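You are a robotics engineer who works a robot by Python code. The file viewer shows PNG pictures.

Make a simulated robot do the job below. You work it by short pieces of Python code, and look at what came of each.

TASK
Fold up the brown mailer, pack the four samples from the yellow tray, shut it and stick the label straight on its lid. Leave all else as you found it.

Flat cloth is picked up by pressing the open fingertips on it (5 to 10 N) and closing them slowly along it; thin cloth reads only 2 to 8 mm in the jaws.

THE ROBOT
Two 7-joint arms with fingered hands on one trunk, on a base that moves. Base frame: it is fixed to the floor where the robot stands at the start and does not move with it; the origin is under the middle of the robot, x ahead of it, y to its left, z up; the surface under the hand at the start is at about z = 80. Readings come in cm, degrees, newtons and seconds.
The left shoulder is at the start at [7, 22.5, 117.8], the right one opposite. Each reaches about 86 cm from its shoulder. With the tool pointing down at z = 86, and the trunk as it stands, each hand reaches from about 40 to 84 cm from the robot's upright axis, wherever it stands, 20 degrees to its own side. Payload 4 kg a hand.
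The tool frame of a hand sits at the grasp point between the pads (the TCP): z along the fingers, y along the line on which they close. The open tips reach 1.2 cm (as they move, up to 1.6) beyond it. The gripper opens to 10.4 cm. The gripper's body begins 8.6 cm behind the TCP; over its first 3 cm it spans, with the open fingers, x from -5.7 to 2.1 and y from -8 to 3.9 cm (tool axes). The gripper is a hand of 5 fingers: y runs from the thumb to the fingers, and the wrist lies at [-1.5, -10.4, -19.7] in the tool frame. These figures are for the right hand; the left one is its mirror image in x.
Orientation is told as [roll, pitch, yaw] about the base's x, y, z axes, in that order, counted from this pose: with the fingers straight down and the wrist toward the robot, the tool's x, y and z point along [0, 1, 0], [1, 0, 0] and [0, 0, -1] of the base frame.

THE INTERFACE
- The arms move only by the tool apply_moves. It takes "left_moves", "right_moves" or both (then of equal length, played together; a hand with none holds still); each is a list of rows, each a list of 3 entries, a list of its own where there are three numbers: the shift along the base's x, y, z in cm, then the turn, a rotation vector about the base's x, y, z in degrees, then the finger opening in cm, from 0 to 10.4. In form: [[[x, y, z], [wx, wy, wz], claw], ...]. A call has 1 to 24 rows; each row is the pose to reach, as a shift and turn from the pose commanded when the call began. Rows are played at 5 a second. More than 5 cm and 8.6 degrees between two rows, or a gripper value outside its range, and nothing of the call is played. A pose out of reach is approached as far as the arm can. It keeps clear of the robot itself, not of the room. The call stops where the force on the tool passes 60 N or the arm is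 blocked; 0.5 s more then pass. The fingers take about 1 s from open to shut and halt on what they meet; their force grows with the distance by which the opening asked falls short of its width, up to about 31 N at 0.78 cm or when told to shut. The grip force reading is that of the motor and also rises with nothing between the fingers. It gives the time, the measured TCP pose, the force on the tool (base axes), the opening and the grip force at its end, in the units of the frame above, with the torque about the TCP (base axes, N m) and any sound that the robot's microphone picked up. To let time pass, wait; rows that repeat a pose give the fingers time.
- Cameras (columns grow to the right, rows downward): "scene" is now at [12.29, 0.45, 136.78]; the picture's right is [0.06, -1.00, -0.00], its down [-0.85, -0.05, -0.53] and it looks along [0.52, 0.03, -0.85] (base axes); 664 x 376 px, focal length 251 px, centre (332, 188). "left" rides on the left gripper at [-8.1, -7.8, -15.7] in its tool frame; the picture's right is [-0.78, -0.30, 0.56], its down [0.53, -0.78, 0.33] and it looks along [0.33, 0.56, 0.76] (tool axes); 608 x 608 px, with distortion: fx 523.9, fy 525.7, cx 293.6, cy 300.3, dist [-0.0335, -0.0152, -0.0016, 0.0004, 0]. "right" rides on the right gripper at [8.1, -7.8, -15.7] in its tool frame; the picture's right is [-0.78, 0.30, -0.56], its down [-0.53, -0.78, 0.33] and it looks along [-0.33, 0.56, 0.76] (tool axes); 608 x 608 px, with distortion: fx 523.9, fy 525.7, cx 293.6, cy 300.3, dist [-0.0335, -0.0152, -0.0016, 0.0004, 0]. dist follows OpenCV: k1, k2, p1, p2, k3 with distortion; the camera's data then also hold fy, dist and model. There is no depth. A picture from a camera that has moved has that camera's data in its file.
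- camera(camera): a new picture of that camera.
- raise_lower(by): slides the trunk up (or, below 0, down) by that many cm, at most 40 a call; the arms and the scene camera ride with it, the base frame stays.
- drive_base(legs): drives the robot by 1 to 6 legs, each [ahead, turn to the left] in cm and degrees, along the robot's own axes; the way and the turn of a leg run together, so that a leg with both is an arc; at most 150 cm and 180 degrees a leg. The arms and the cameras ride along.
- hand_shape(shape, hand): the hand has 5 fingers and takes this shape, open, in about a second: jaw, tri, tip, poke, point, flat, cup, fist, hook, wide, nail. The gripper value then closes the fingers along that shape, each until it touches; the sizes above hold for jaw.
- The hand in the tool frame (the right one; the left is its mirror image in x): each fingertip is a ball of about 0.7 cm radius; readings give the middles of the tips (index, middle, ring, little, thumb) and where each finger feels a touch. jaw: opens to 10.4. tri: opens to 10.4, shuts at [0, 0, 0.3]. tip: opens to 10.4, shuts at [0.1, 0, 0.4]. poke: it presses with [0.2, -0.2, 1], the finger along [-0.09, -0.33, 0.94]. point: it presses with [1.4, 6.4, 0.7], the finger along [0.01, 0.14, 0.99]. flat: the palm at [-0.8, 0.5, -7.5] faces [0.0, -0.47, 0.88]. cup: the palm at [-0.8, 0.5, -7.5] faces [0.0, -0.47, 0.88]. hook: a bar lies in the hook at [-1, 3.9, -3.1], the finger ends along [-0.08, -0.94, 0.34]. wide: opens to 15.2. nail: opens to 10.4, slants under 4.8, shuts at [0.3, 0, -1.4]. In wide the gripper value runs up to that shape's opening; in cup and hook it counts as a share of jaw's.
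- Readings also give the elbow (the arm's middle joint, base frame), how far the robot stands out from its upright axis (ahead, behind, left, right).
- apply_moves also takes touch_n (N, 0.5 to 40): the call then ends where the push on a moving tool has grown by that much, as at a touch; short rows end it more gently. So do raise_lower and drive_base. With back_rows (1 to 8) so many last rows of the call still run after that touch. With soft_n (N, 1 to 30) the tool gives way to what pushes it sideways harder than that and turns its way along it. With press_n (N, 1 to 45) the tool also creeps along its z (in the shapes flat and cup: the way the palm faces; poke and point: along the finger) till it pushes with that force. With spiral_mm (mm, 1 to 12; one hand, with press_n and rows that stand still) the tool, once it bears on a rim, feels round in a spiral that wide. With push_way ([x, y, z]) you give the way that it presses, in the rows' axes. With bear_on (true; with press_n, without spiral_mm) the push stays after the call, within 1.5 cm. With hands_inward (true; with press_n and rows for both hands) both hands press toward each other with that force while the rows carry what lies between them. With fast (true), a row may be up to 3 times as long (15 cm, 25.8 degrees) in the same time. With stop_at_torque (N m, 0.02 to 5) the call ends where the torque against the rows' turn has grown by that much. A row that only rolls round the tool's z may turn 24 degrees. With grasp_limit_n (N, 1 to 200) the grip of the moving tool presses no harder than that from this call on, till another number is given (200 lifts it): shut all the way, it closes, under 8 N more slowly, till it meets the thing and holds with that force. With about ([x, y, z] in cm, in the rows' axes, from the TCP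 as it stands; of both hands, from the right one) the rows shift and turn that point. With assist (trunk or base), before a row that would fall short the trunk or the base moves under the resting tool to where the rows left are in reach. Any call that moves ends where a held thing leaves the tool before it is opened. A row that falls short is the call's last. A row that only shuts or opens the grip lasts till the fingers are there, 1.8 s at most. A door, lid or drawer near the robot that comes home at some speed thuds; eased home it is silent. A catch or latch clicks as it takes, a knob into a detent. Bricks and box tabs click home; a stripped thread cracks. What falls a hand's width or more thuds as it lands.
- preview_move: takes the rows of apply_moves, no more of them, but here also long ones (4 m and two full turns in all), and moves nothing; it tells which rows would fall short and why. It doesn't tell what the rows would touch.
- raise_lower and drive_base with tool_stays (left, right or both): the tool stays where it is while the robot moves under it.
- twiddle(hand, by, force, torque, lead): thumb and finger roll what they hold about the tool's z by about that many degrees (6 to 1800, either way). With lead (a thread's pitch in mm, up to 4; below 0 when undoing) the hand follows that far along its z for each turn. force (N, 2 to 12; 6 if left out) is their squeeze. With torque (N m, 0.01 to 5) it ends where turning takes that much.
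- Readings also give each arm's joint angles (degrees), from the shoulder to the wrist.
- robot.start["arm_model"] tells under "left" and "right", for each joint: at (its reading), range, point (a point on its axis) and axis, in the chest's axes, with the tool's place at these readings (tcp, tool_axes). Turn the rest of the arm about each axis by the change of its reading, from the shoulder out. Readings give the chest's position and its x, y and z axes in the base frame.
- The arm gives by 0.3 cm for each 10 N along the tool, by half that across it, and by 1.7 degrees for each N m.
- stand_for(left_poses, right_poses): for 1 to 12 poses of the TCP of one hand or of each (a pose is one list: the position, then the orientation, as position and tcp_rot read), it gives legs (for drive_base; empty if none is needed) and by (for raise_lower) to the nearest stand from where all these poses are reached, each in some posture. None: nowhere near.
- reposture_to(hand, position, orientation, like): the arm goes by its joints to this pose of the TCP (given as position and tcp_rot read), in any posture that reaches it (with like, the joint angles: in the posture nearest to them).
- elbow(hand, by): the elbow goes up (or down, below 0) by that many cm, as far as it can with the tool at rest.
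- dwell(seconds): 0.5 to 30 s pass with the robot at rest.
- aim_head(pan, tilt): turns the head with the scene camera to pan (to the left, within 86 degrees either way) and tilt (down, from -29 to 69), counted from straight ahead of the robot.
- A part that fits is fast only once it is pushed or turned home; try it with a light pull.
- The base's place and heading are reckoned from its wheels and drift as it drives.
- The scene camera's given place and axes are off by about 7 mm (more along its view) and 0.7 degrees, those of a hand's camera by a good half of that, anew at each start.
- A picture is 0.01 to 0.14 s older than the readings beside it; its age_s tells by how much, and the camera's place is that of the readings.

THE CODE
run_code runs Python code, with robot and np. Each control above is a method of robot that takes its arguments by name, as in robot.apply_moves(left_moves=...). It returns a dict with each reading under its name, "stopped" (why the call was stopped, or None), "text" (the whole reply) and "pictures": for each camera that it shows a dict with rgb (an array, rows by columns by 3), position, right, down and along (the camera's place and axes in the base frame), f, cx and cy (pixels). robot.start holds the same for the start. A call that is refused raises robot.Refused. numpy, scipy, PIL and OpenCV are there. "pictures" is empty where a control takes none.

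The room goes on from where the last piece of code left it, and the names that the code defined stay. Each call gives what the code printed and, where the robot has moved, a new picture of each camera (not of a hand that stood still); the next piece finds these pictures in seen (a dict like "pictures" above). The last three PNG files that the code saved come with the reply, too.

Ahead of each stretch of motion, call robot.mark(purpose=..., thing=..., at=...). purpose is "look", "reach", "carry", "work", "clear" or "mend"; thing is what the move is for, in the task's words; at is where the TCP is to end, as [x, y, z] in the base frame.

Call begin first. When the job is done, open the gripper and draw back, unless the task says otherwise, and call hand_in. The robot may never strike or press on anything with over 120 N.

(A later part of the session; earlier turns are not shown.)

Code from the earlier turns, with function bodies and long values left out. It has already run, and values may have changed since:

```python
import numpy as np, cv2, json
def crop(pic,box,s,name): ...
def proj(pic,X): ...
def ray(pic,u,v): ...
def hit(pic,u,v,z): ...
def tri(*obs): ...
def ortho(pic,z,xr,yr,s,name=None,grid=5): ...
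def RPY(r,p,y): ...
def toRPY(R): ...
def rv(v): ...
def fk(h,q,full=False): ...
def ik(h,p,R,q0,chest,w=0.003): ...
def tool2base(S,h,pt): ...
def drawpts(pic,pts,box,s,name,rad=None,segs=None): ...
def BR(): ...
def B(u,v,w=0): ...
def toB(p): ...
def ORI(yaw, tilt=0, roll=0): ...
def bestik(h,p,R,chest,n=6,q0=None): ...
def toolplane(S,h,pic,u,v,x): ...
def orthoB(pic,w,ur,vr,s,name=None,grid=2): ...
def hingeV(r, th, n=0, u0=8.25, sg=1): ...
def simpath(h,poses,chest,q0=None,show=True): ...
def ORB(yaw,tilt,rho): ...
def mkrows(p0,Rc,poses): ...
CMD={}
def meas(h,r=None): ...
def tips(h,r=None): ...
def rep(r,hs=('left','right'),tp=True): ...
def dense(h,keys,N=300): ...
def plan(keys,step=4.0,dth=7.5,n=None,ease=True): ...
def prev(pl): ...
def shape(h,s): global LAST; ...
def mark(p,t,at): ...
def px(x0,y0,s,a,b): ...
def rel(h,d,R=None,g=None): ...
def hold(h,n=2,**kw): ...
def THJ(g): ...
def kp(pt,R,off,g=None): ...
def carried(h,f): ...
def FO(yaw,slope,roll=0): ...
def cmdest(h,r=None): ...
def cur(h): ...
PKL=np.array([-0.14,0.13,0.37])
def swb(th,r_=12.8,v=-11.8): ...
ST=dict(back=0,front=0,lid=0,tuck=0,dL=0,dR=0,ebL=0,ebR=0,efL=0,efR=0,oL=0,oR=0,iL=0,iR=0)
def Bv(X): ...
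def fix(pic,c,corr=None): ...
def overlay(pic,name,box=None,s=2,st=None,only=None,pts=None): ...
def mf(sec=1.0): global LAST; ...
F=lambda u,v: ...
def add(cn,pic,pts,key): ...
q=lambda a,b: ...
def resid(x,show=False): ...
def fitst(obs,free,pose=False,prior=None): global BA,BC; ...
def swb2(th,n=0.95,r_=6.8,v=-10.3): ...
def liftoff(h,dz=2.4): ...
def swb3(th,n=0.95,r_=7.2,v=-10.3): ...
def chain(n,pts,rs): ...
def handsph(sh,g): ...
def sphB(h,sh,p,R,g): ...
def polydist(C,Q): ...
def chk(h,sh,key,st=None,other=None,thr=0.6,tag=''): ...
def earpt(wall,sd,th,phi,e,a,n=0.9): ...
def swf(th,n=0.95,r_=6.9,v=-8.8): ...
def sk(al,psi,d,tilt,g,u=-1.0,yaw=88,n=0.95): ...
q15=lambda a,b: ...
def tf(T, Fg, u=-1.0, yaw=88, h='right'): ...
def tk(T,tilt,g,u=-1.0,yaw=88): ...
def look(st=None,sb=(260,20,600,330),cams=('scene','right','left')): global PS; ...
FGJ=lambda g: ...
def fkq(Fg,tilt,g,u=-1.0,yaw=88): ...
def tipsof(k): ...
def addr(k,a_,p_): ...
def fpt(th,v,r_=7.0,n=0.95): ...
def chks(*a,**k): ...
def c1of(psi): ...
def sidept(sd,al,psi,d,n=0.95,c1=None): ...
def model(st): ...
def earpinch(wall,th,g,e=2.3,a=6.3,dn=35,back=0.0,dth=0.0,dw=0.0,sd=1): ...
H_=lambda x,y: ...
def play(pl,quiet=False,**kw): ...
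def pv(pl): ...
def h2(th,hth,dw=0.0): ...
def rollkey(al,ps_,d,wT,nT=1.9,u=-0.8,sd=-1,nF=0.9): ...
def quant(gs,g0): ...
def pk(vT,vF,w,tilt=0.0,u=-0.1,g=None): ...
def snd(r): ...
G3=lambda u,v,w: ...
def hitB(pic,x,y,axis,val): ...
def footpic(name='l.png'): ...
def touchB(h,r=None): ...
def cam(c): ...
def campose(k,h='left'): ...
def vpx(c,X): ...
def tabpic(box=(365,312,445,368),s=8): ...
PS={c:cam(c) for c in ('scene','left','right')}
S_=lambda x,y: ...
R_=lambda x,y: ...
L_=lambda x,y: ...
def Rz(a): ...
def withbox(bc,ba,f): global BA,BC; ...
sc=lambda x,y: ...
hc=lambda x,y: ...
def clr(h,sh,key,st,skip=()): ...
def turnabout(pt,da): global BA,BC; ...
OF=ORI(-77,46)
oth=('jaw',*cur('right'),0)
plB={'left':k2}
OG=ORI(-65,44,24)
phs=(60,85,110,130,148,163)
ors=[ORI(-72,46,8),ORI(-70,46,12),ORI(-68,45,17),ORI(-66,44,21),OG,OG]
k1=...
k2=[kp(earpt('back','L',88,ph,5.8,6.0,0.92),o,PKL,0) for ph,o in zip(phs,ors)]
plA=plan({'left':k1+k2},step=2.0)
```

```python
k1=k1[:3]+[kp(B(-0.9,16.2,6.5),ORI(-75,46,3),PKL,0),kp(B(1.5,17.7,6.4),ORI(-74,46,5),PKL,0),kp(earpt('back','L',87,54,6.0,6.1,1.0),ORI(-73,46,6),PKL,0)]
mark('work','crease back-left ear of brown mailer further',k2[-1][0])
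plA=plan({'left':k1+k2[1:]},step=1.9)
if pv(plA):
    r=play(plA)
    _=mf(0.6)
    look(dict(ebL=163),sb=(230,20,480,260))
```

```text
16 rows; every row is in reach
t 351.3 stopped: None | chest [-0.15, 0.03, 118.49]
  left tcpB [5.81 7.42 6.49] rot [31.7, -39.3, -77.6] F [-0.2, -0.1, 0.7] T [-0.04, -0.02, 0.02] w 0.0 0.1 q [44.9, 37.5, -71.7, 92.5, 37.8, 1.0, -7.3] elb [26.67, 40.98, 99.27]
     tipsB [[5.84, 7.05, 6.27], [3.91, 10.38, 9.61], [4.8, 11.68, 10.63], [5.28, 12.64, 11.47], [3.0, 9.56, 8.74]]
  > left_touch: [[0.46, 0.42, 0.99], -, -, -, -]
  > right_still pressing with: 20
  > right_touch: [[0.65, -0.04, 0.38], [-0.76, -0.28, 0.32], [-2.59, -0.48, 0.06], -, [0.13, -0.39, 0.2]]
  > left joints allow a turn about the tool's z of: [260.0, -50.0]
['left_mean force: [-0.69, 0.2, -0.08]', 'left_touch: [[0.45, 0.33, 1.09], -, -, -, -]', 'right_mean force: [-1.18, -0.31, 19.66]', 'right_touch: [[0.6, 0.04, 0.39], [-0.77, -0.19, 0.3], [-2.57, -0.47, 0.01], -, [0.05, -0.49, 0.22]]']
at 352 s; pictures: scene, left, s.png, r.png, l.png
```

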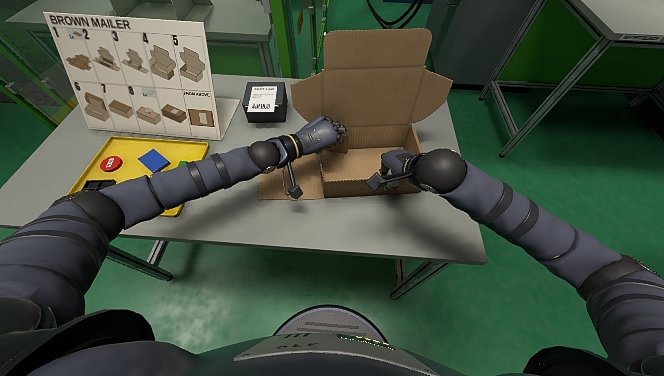

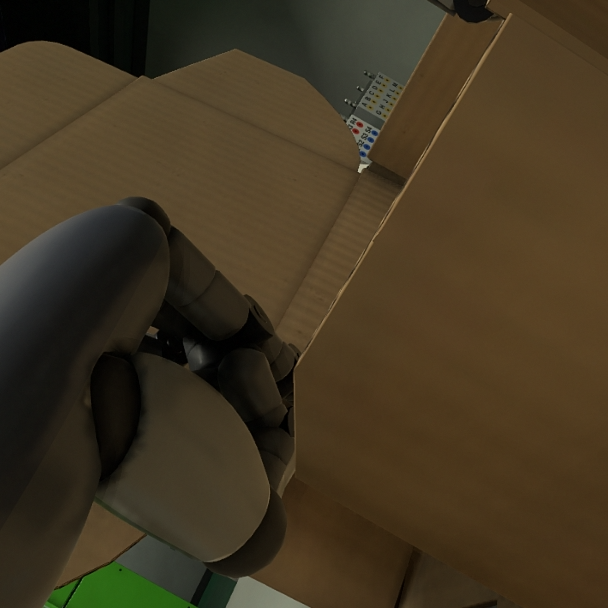

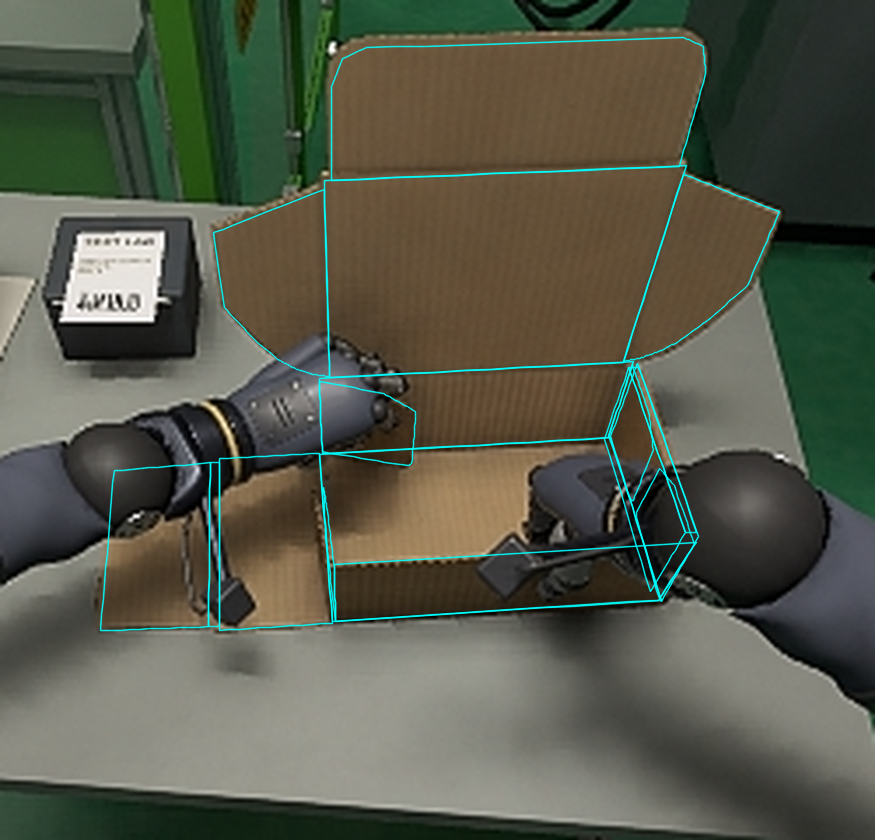

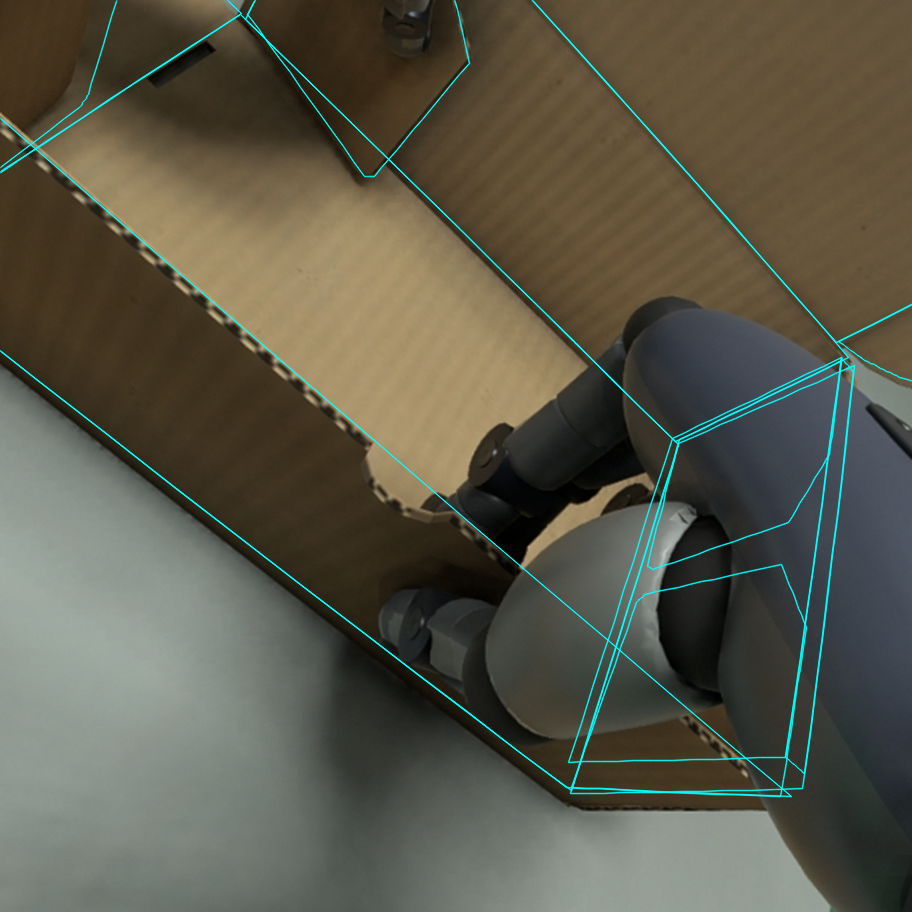

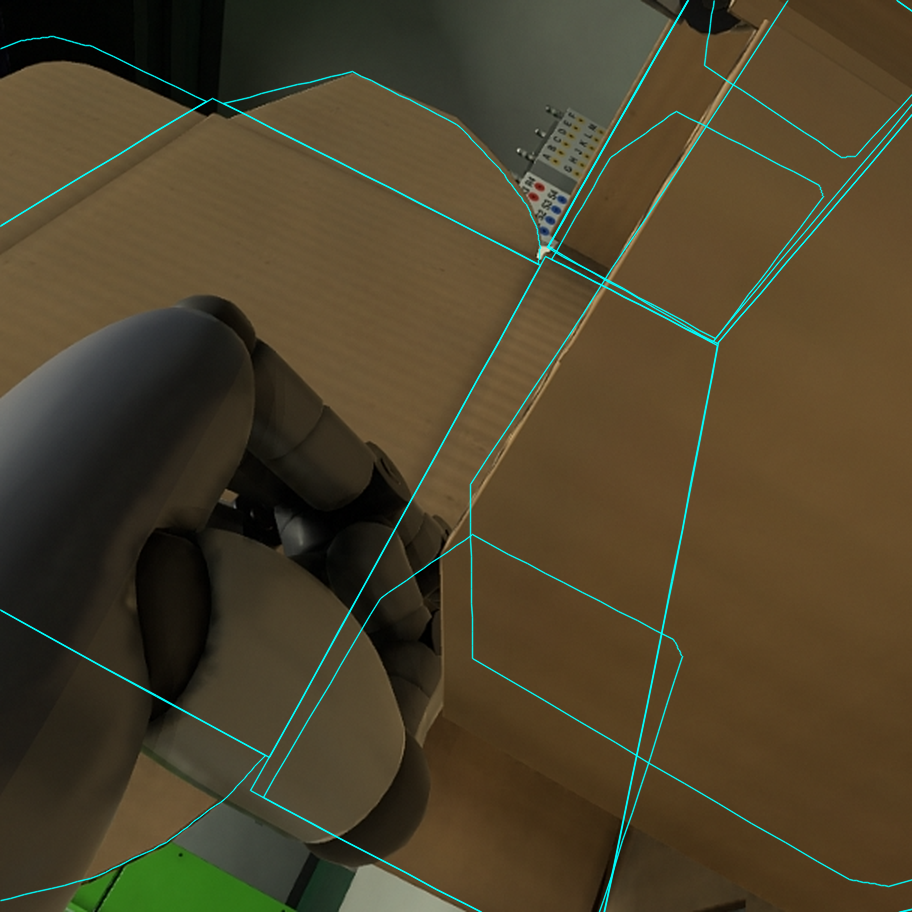

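```python
ST['efL']=84; ST['ebL']=84
k1=[kp(earpt('back','L',88,ph,5.8,6.1,0.95),o,PKL,0) for ph,o in ((140,ORI(-67,44,20)),(115,ORI(-69,45,16)),(88,ORI(-72,46,11)))]+[kp(B(1,20,7.0),ORI(-80,48,4),PKL,0),(B(-1.5,31,8.0),ORI(-88,50),0)]
pl=plan({'left':k1},step=4.0)
print([chks('left','poke',k,dict(ebL=170),other=oth,thr=0.6) for k in pl['left']])
print(chks('left','jaw',(B(-1.5,31,8.0),ORI(-88,50),10.4),{},thr=1.5))
if pv(pl):
    mark('reach','left side wall of brown mailer',k1[-1][0])
    r=play(pl)
    _=shape('left','jaw')
    look(sb=(230,20,480,260))
```

```text
['', '', '', '', '', '', '', '']

8 rows; every row is in reach
t 353.9 stopped: None | chest [-0.22, 0.1, 118.37]
  left tcpB [-1.32 30.94  7.88] rot [0.2, -50.0, -79.0] F [-0.7, 1.1, 0.2] T [0.03, -0.04, 0.03] w 0.0 0.1 q [78.5, 60.6, -122.8, 78.6, 21.8, 66.6, 43.8] elb [24.24, 50.48, 113.5]
     tipsB [[-1.45, 30.77, 7.65], [-0.65, 34.76, 10.54], [0.98, 35.66, 10.84], [2.06, 36.42, 11.19], [-2.05, 34.31, 10.26]]
  > right_still pressing with: 20
  > right_touch: [[0.54, -0.03, 0.5], [-0.77, -0.21, 0.33], [-2.58, -0.52, -0.02], -, [0.14, -0.37, 0.16]]
  > left joints allow a turn about the tool's z of: [260.0, -70.0]
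left jaw [[-0.57, 5.72, 0.25], [1.04, 5.27, 0.37], [2.7, 5.38, 0.27], [4.37, 4.93, -1.55], [0.07, -5.64, 0.32]] 9.29
at 355 s; pictures: scene, left, s.png, r.png, l.png
```

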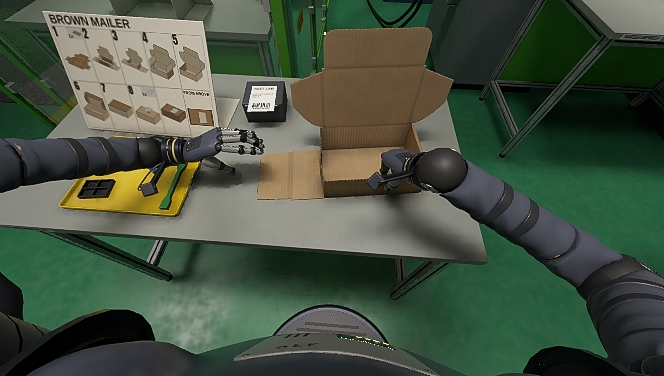

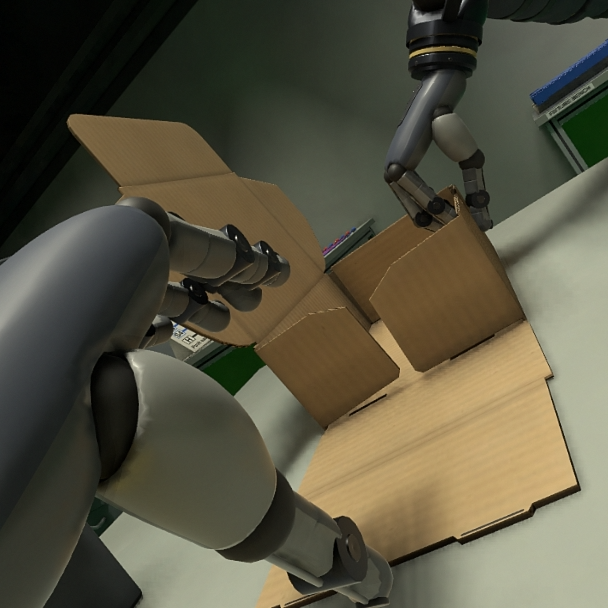

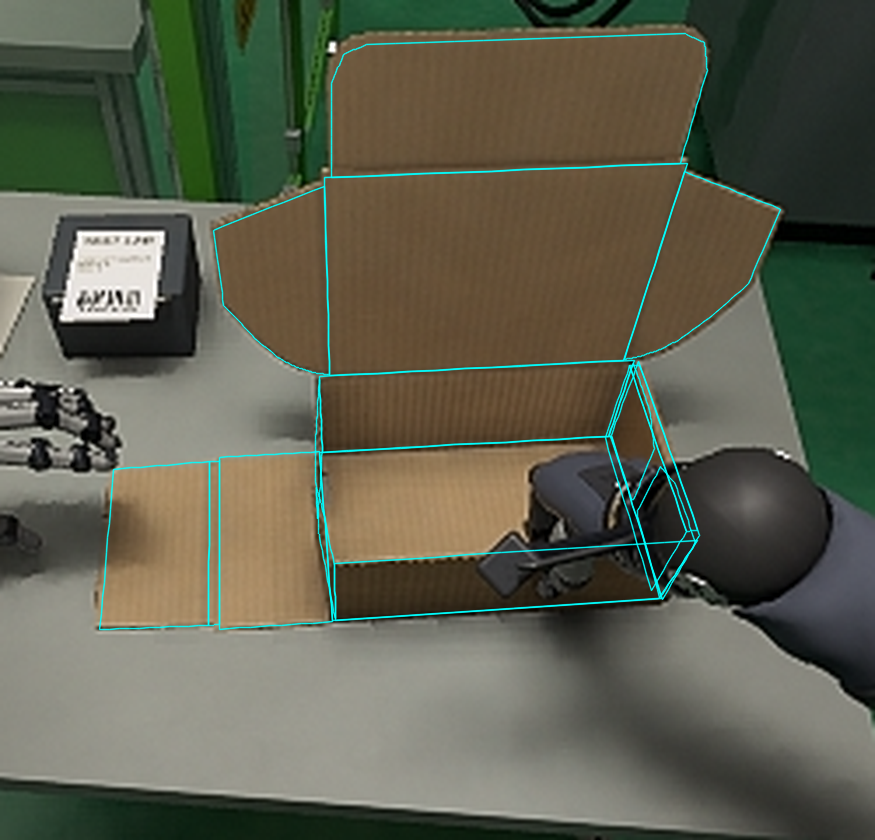

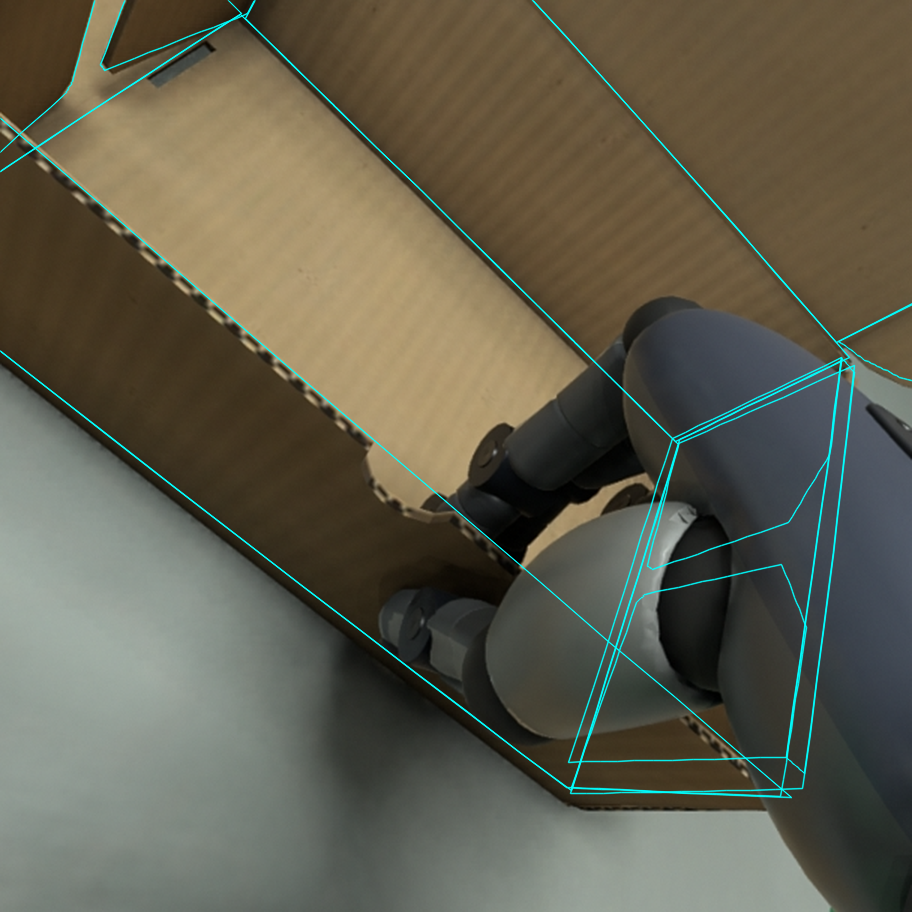

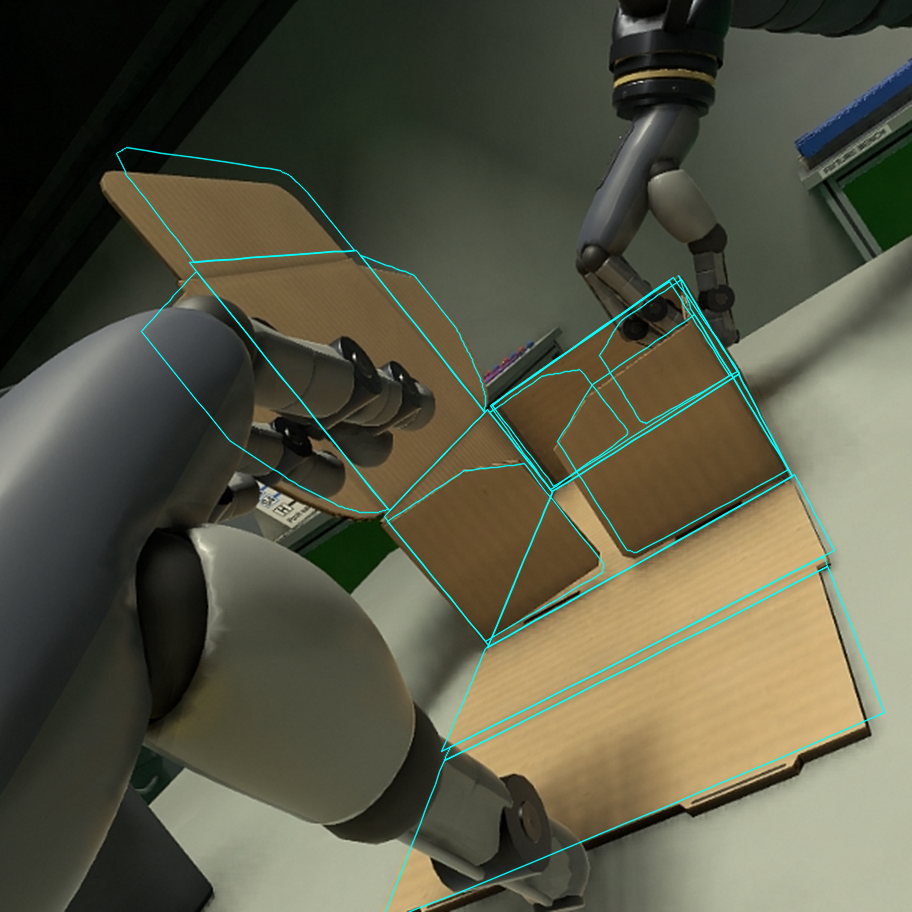

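```python
crop(PS['left'],(430,460,600,570),6,'t.png')
PLt=PS['left']
f=fix(PLt,'left')
```

```text
at 355 s; pictures: t.png
```

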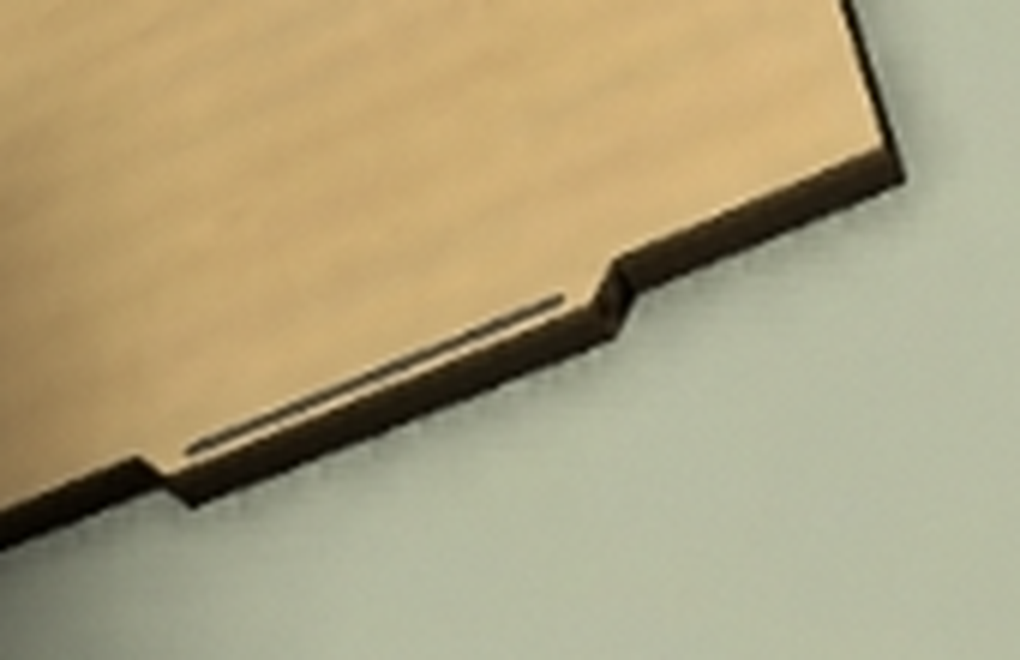

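```python
def tp(x,y): return (430+x/6-.5,460+y/6-.5)
for n,(x,y) in dict(corner=(883,148),tabrootF=(613,259),tabtipF=(590,303),tabtipB=(168,476),tabrootB=(137,456),lineF=(562,298),lineB=(188,451)).items():
    print(n,hitB(f,*tp(x,y),2,0.25))
for n,(x,y) in dict(corner=(904,181),tabtipF=(616,337),tabtipB=(192,508)).items():
    print(n,'bottom',hitB(f,*tp(x,y),2,0.0))
orthoB(f,0.25,(-10,6),(10,32),45,'o.png',1)
```

```text
corner [-7.2  30.1   0.25]
tabrootF [-5.56 30.05  0.25]
tabtipF [-5.37 30.34  0.25]
tabtipB [-2.6  30.3   0.25]
tabrootB [-2.39 30.    0.25]
lineF [-5.22 30.19  0.25]
lineB [-2.74 30.15  0.25]
corner bottom [-7.19 30.08  0.  ]
tabtipF bottom [-5.38 30.35  0.  ]
tabtipB bottom [-2.61 30.31  0.  ]
at 355 s; pictures: o.png
```

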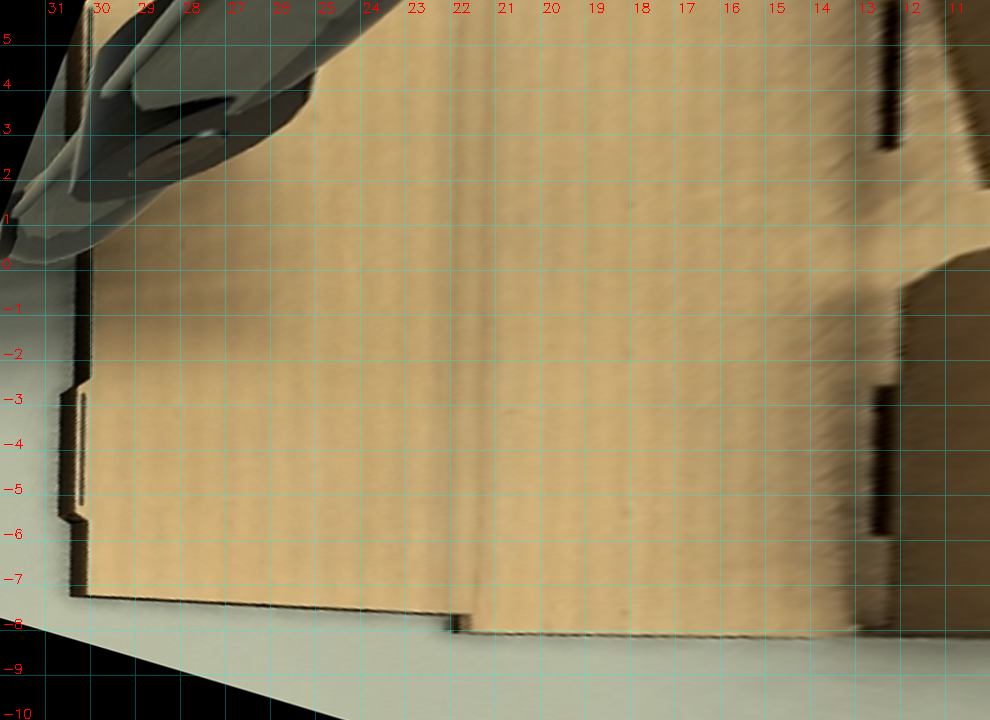

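```python
def tkL(T,tilt,g,u=-0.5,yaw=-88): return kp(B(u,T[0],T[1]),ORI(yaw,tilt),THJ(g),g)
def fkL(Fg,tilt,g,u=-0.5,yaw=-88): return kp(B(u,Fg[0],Fg[1]),ORI(yaw,tilt),FGJ(g),g)
CMD.pop('right',None)
pR0,RR0=meas('right')[:2]; pR0=np.array(pR0); print(toB(pR0), cur('right')[0])
ax=BR()@np.array([1.,0,0]); piv=B(0,-12.85,0)
def tiltkey(a,dz=0.0):
    Q=rv(ax*a); return (piv+Q@(pR0-piv)+[0,0,dz],Q@RR0,0.0)
kr=[tiltkey(0,0.7),tiltkey(2.5,0.8),tiltkey(5,0.8),tiltkey(7,0.8),tiltkey(7,0.8)]
kl=[tkL((32.2,1.15),52,7.6)]
pl=plan({'left':kl},n=5); pl['right']=kr
print([chks('left','jaw',k,{},thr=0.8) for k in pl['left']])
if pv(pl):
    mark('work','tip brown mailer to raise its left side wall off the table',kr[-1][0])
    r=play(pl)
    print(toB(kr[-1][0]-[0,0,0.8]))
    look(sb=(230,20,480,260))
```

```text
[-8.33161405 -2.88103032  4.89      ] [ 47.15814391 -11.00228549  84.31370917]
['', '', '', 'TABLE/thtip 0.7', 'TABLE/thtip 0.5']
5 rows; every row is in reach
t 356.5 stopped: None | chest [0.1, 0.05, 118.31]
  left tcpB [-0.25 29.58  4.81] rot [-0.6, -51.6, -79.1] F [0.3, 0.1, 0.1] T [0.02, 0.02, 0.0] w 7.08 0.0 q [72.1, 54.5, -120.7, 70.3, 24.7, 70.7, 41.3] elb [26.2, 48.6, 110.95]
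     tipsB [[-0.77, 26.6, 7.83], [0.86, 26.61, 7.96], [2.56, 26.91, 8.29], [4.08, 27.81, 9.36], [-0.29, 31.65, 1.5]]
  right tcpB [-8.51 -3.56  6.55] rot [6.7, -0.7, 16.6] F [-0.2, -0.2, -0.8] T [-0.12, -0.03, 0.03] w 0.0 31.0 q [34.2, 43.7, -50.0, 124.2, 33.7, -74.6, 47.0] elb [22.26, -44.03, 98.32]
     tipsB [[-8.16, -3.02, 6.18], [-8.25, -4.26, 6.13], [-8.33, -6.23, 6.32], [-7.89, -7.85, 7.26], [-9.36, -3.43, 6.3]]
  > right_touch: [[0.64, -0.02, 0.37], [-0.61, -0.22, 0.23], [-2.53, -0.77, -0.21], -, [0.12, -0.46, 0.31]]
  > left joints allow a turn about the tool's z of: [250.0, -80.0]
  > right joints allow a turn about the tool's z of: [50.0, -220.0]
[-8.33161405 -3.55127859  6.06846247]
at 356 s; pictures: scene, right, left, s.png, r.png, l.png
```

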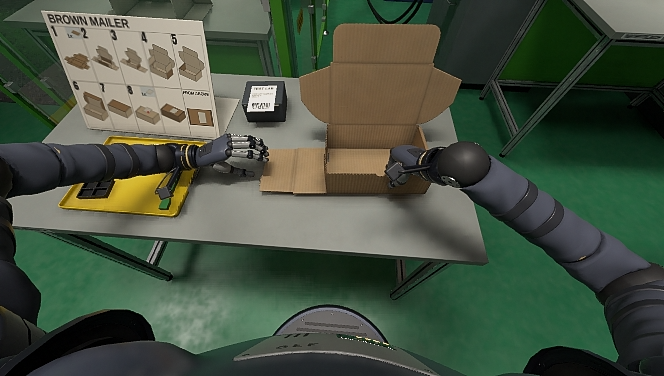

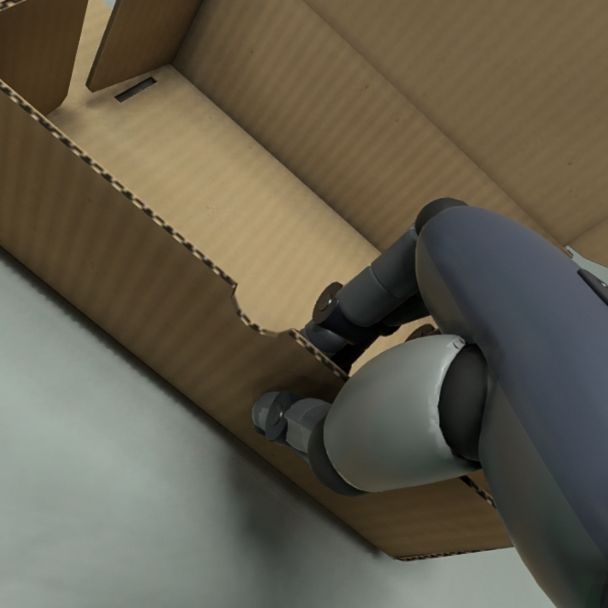

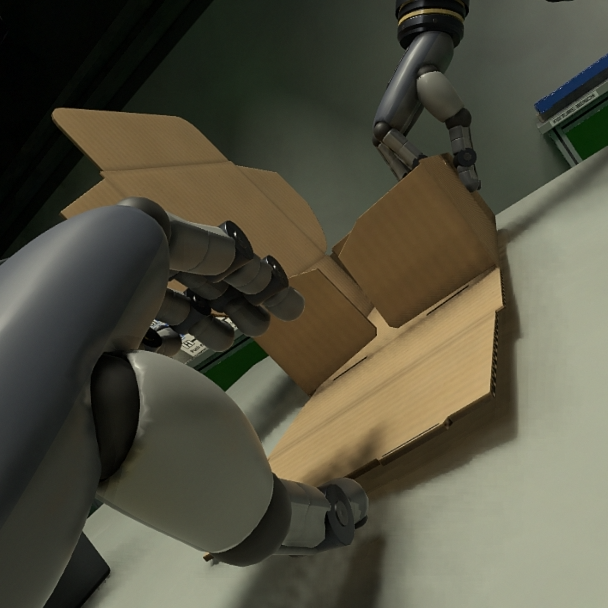

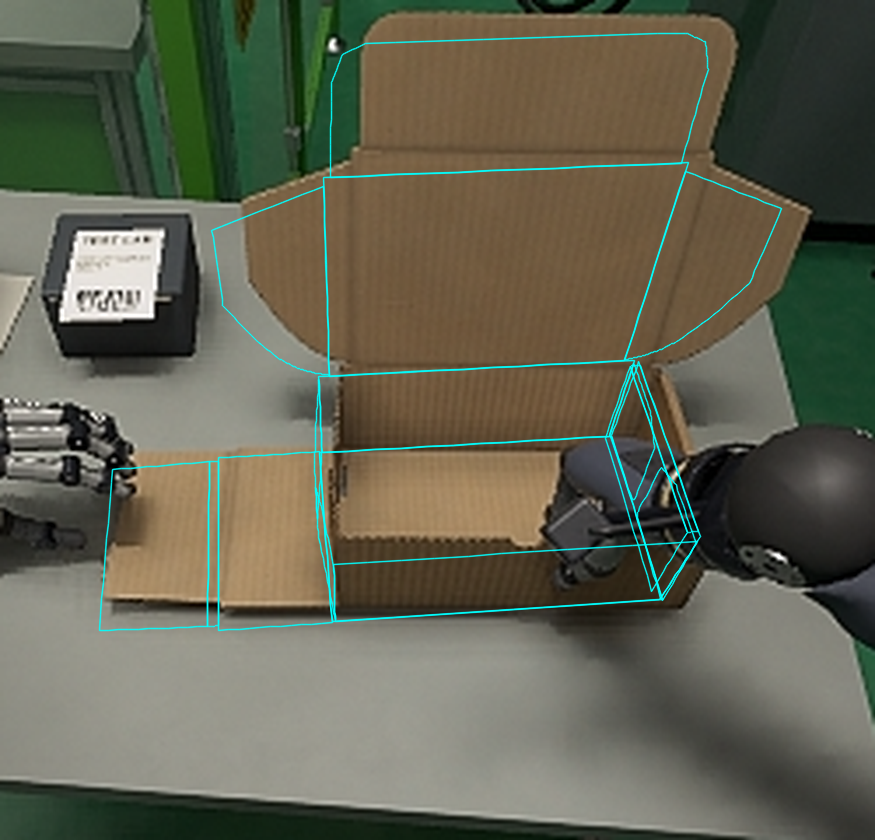

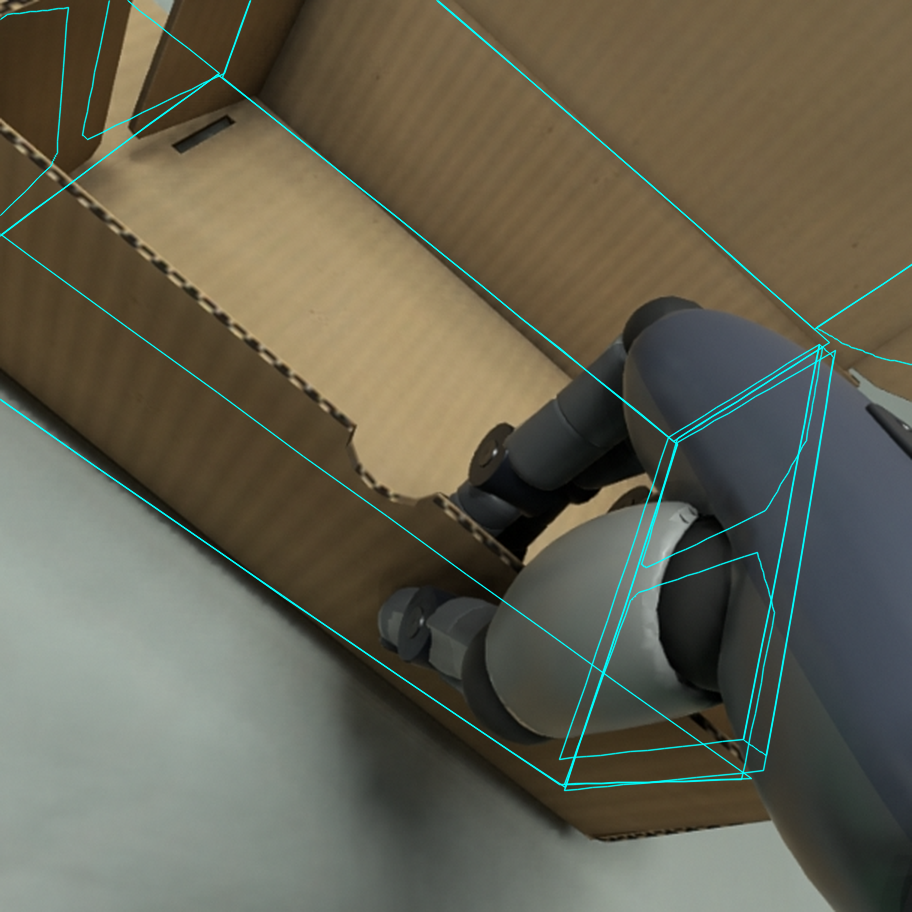

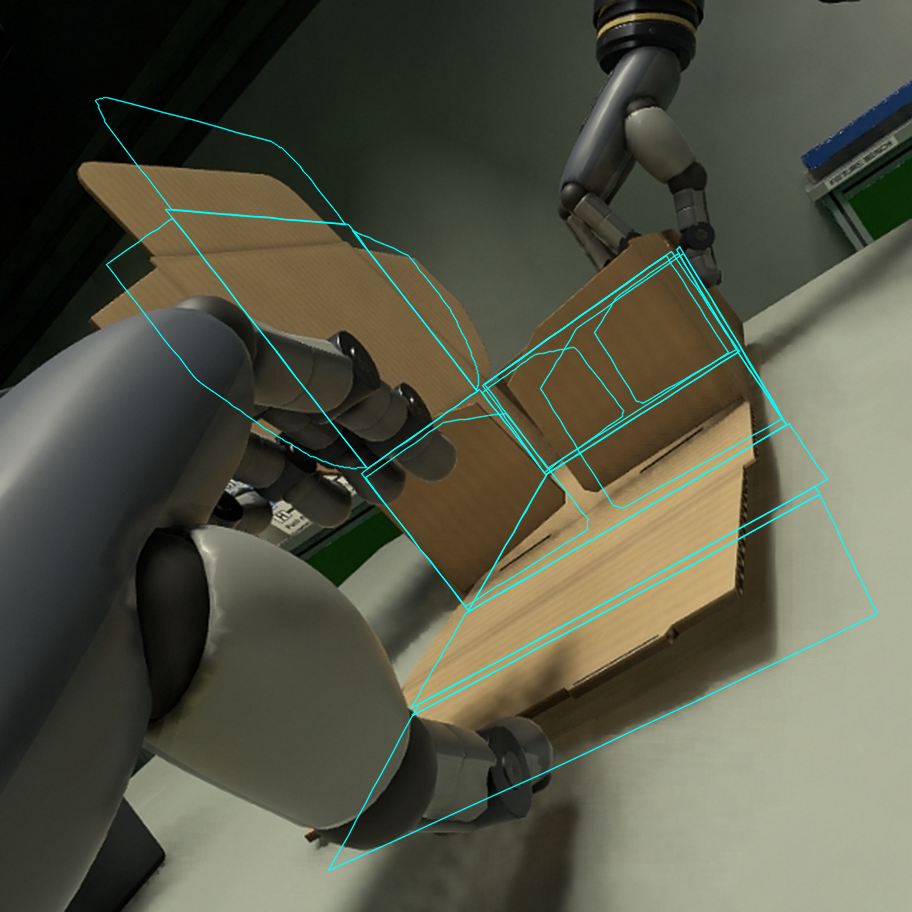

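```python
fs=fix(PS['scene'],'scene'); fl=fix(PS['left'],'left')
def tri2(a,pa,b,pb):
    o1,o2=np.array(a['position']),np.array(b['position']); d1,d2=np.ravel(ray(a,*pa)),np.ravel(ray(b,*pb))
    t=np.linalg.lstsq(np.c_[d1,-d2],o2-o1,rcond=None)[0]; X1,X2=o1+t[0]*d1,o2+t[1]*d2
    return (X1+X2)/2,np.linalg.norm(X1-X2)
X,e=tri2(fl,hc(737,590),fs,sc(105,595)); print(toB(X),e)
X,e=tri2(fl,hc(753,460),fs,sc(222,606)); print(toB(X),e)
print(hitB(fl,*hc(737,590),1,29.9), hitB(fl,*hc(566,690),1,30.2),hitB(fl,*hc(308,833),1,30.2))
_=mf(0.5); print(_['left_gripper_width'],_['left_fingertips'])
```

```text
[-5.56808115 29.1716488   1.74105079] 0.05251011389920232
[-6.99282786 20.56649214  1.69457987] 0.3228157818098047
[-5.66 29.9   2.05] [-1.33 30.2   1.94] [ 7.14 30.2   1.6 ]
['left_mean force: [-0.09, -0.45, -0.13]', 'right_mean force: [0.05, 0.22, 0.19]', 'right_touch: [[0.72, 0.12, 0.35], [-0.67, -0.18, 0.31], [-2.58, -0.65, -0.08], -, [0.05, -0.36, 0.28]]']
7.62 [[-0.61, 4.54, 0.39], [1.15, 4.52, 0.43], [2.71, 4.45, -0.02], [4.25, 4.76, -1.36], [-0.03, -4.61, 0.32]]
at 357 s; pictures: scene, left
```

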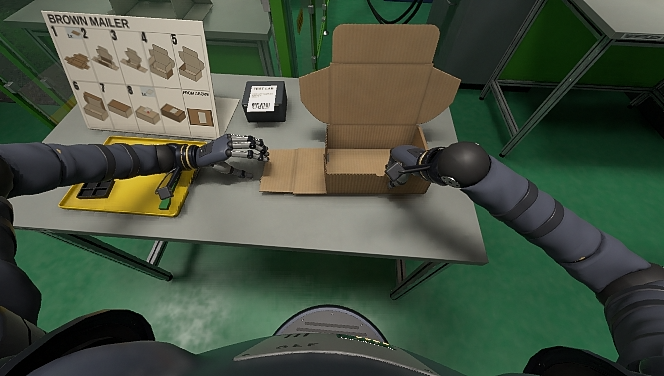

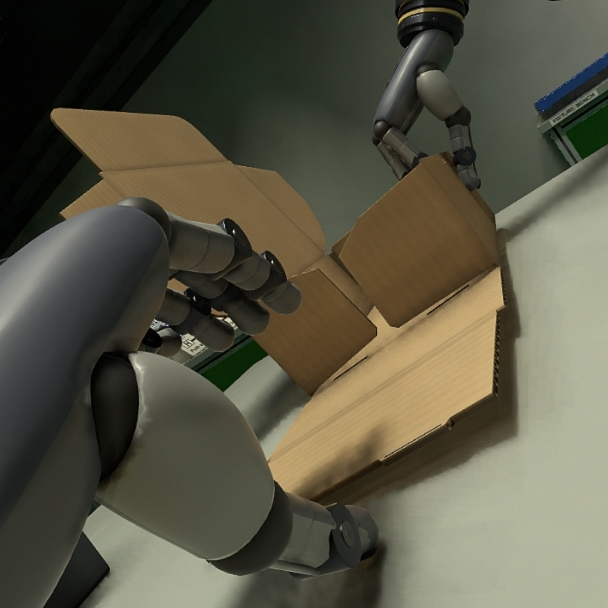

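```python
kr=[tiltkey(8.5,0.6),tiltkey(10.2,0.6),tiltkey(11.5,0.6)]; kr+= [kr[-1]]*3
k0=tkL((32.2,1.15),52,7.6)
kl=[k0,k0,tkL((31.8,1.15),52,7.6),tkL((30.4,1.15),52,7.6),tkL((28.8,1.25),52,7.6),tkL((27.8,1.5),52,7.6)]
pl={'left':kl,'right':kr}
if pv(pl):
    mark('reach','under the left side wall of brown mailer',kl[-1][0])
    r=play(pl)
    look(sb=(230,20,480,260))
```

```text
6 rows; every row is in reach
t 359.3 stopped: None | chest [0.08, 0.04, 118.31]
  left tcpB [-0.48 25.23  5.25] rot [-0.4, -51.6, -79.1] F [0.2, 0.1, -0.2] T [0.01, 0.02, 0.05] w 7.62 0.0 q [72.3, 52.6, -118.7, 75.1, 25.3, 63.9, 40.7] elb [27.3, 47.72, 110.97]
     tipsB [[-0.98, 22.09, 8.57], [0.78, 22.13, 8.52], [2.33, 22.57, 8.74], [3.84, 23.47, 9.81], [-0.6, 27.84, 1.44]]
  right tcpB [-8.22 -4.1   7.32] rot [11.1, -2.7, 17.0] F [-0.1, 0.3, -0.4] T [-0.13, 0.01, -0.01] w 0.0 31.2 q [32.4, 46.7, -47.0, 124.4, 37.7, -68.7, 46.3] elb [20.84, -45.76, 98.99]
     tipsB [[-7.81, -3.41, 6.93], [-7.94, -4.76, 6.86], [-8.04, -6.77, 6.92], [-7.57, -8.43, 7.7], [-9.07, -3.95, 7.06]]
  > right_touch: [[0.71, 0.04, 0.45], [-0.75, -0.31, 0.26], [-2.61, -0.72, -0.07], -, [0.12, -0.42, 0.31]]
  > left joints allow a turn about the tool's z of: [250.0, -70.0]
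  > right joints allow a turn about the tool's z of: [120.0, -220.0]
at 359 s; pictures: scene, right, left, s.png, r.png, l.png
```

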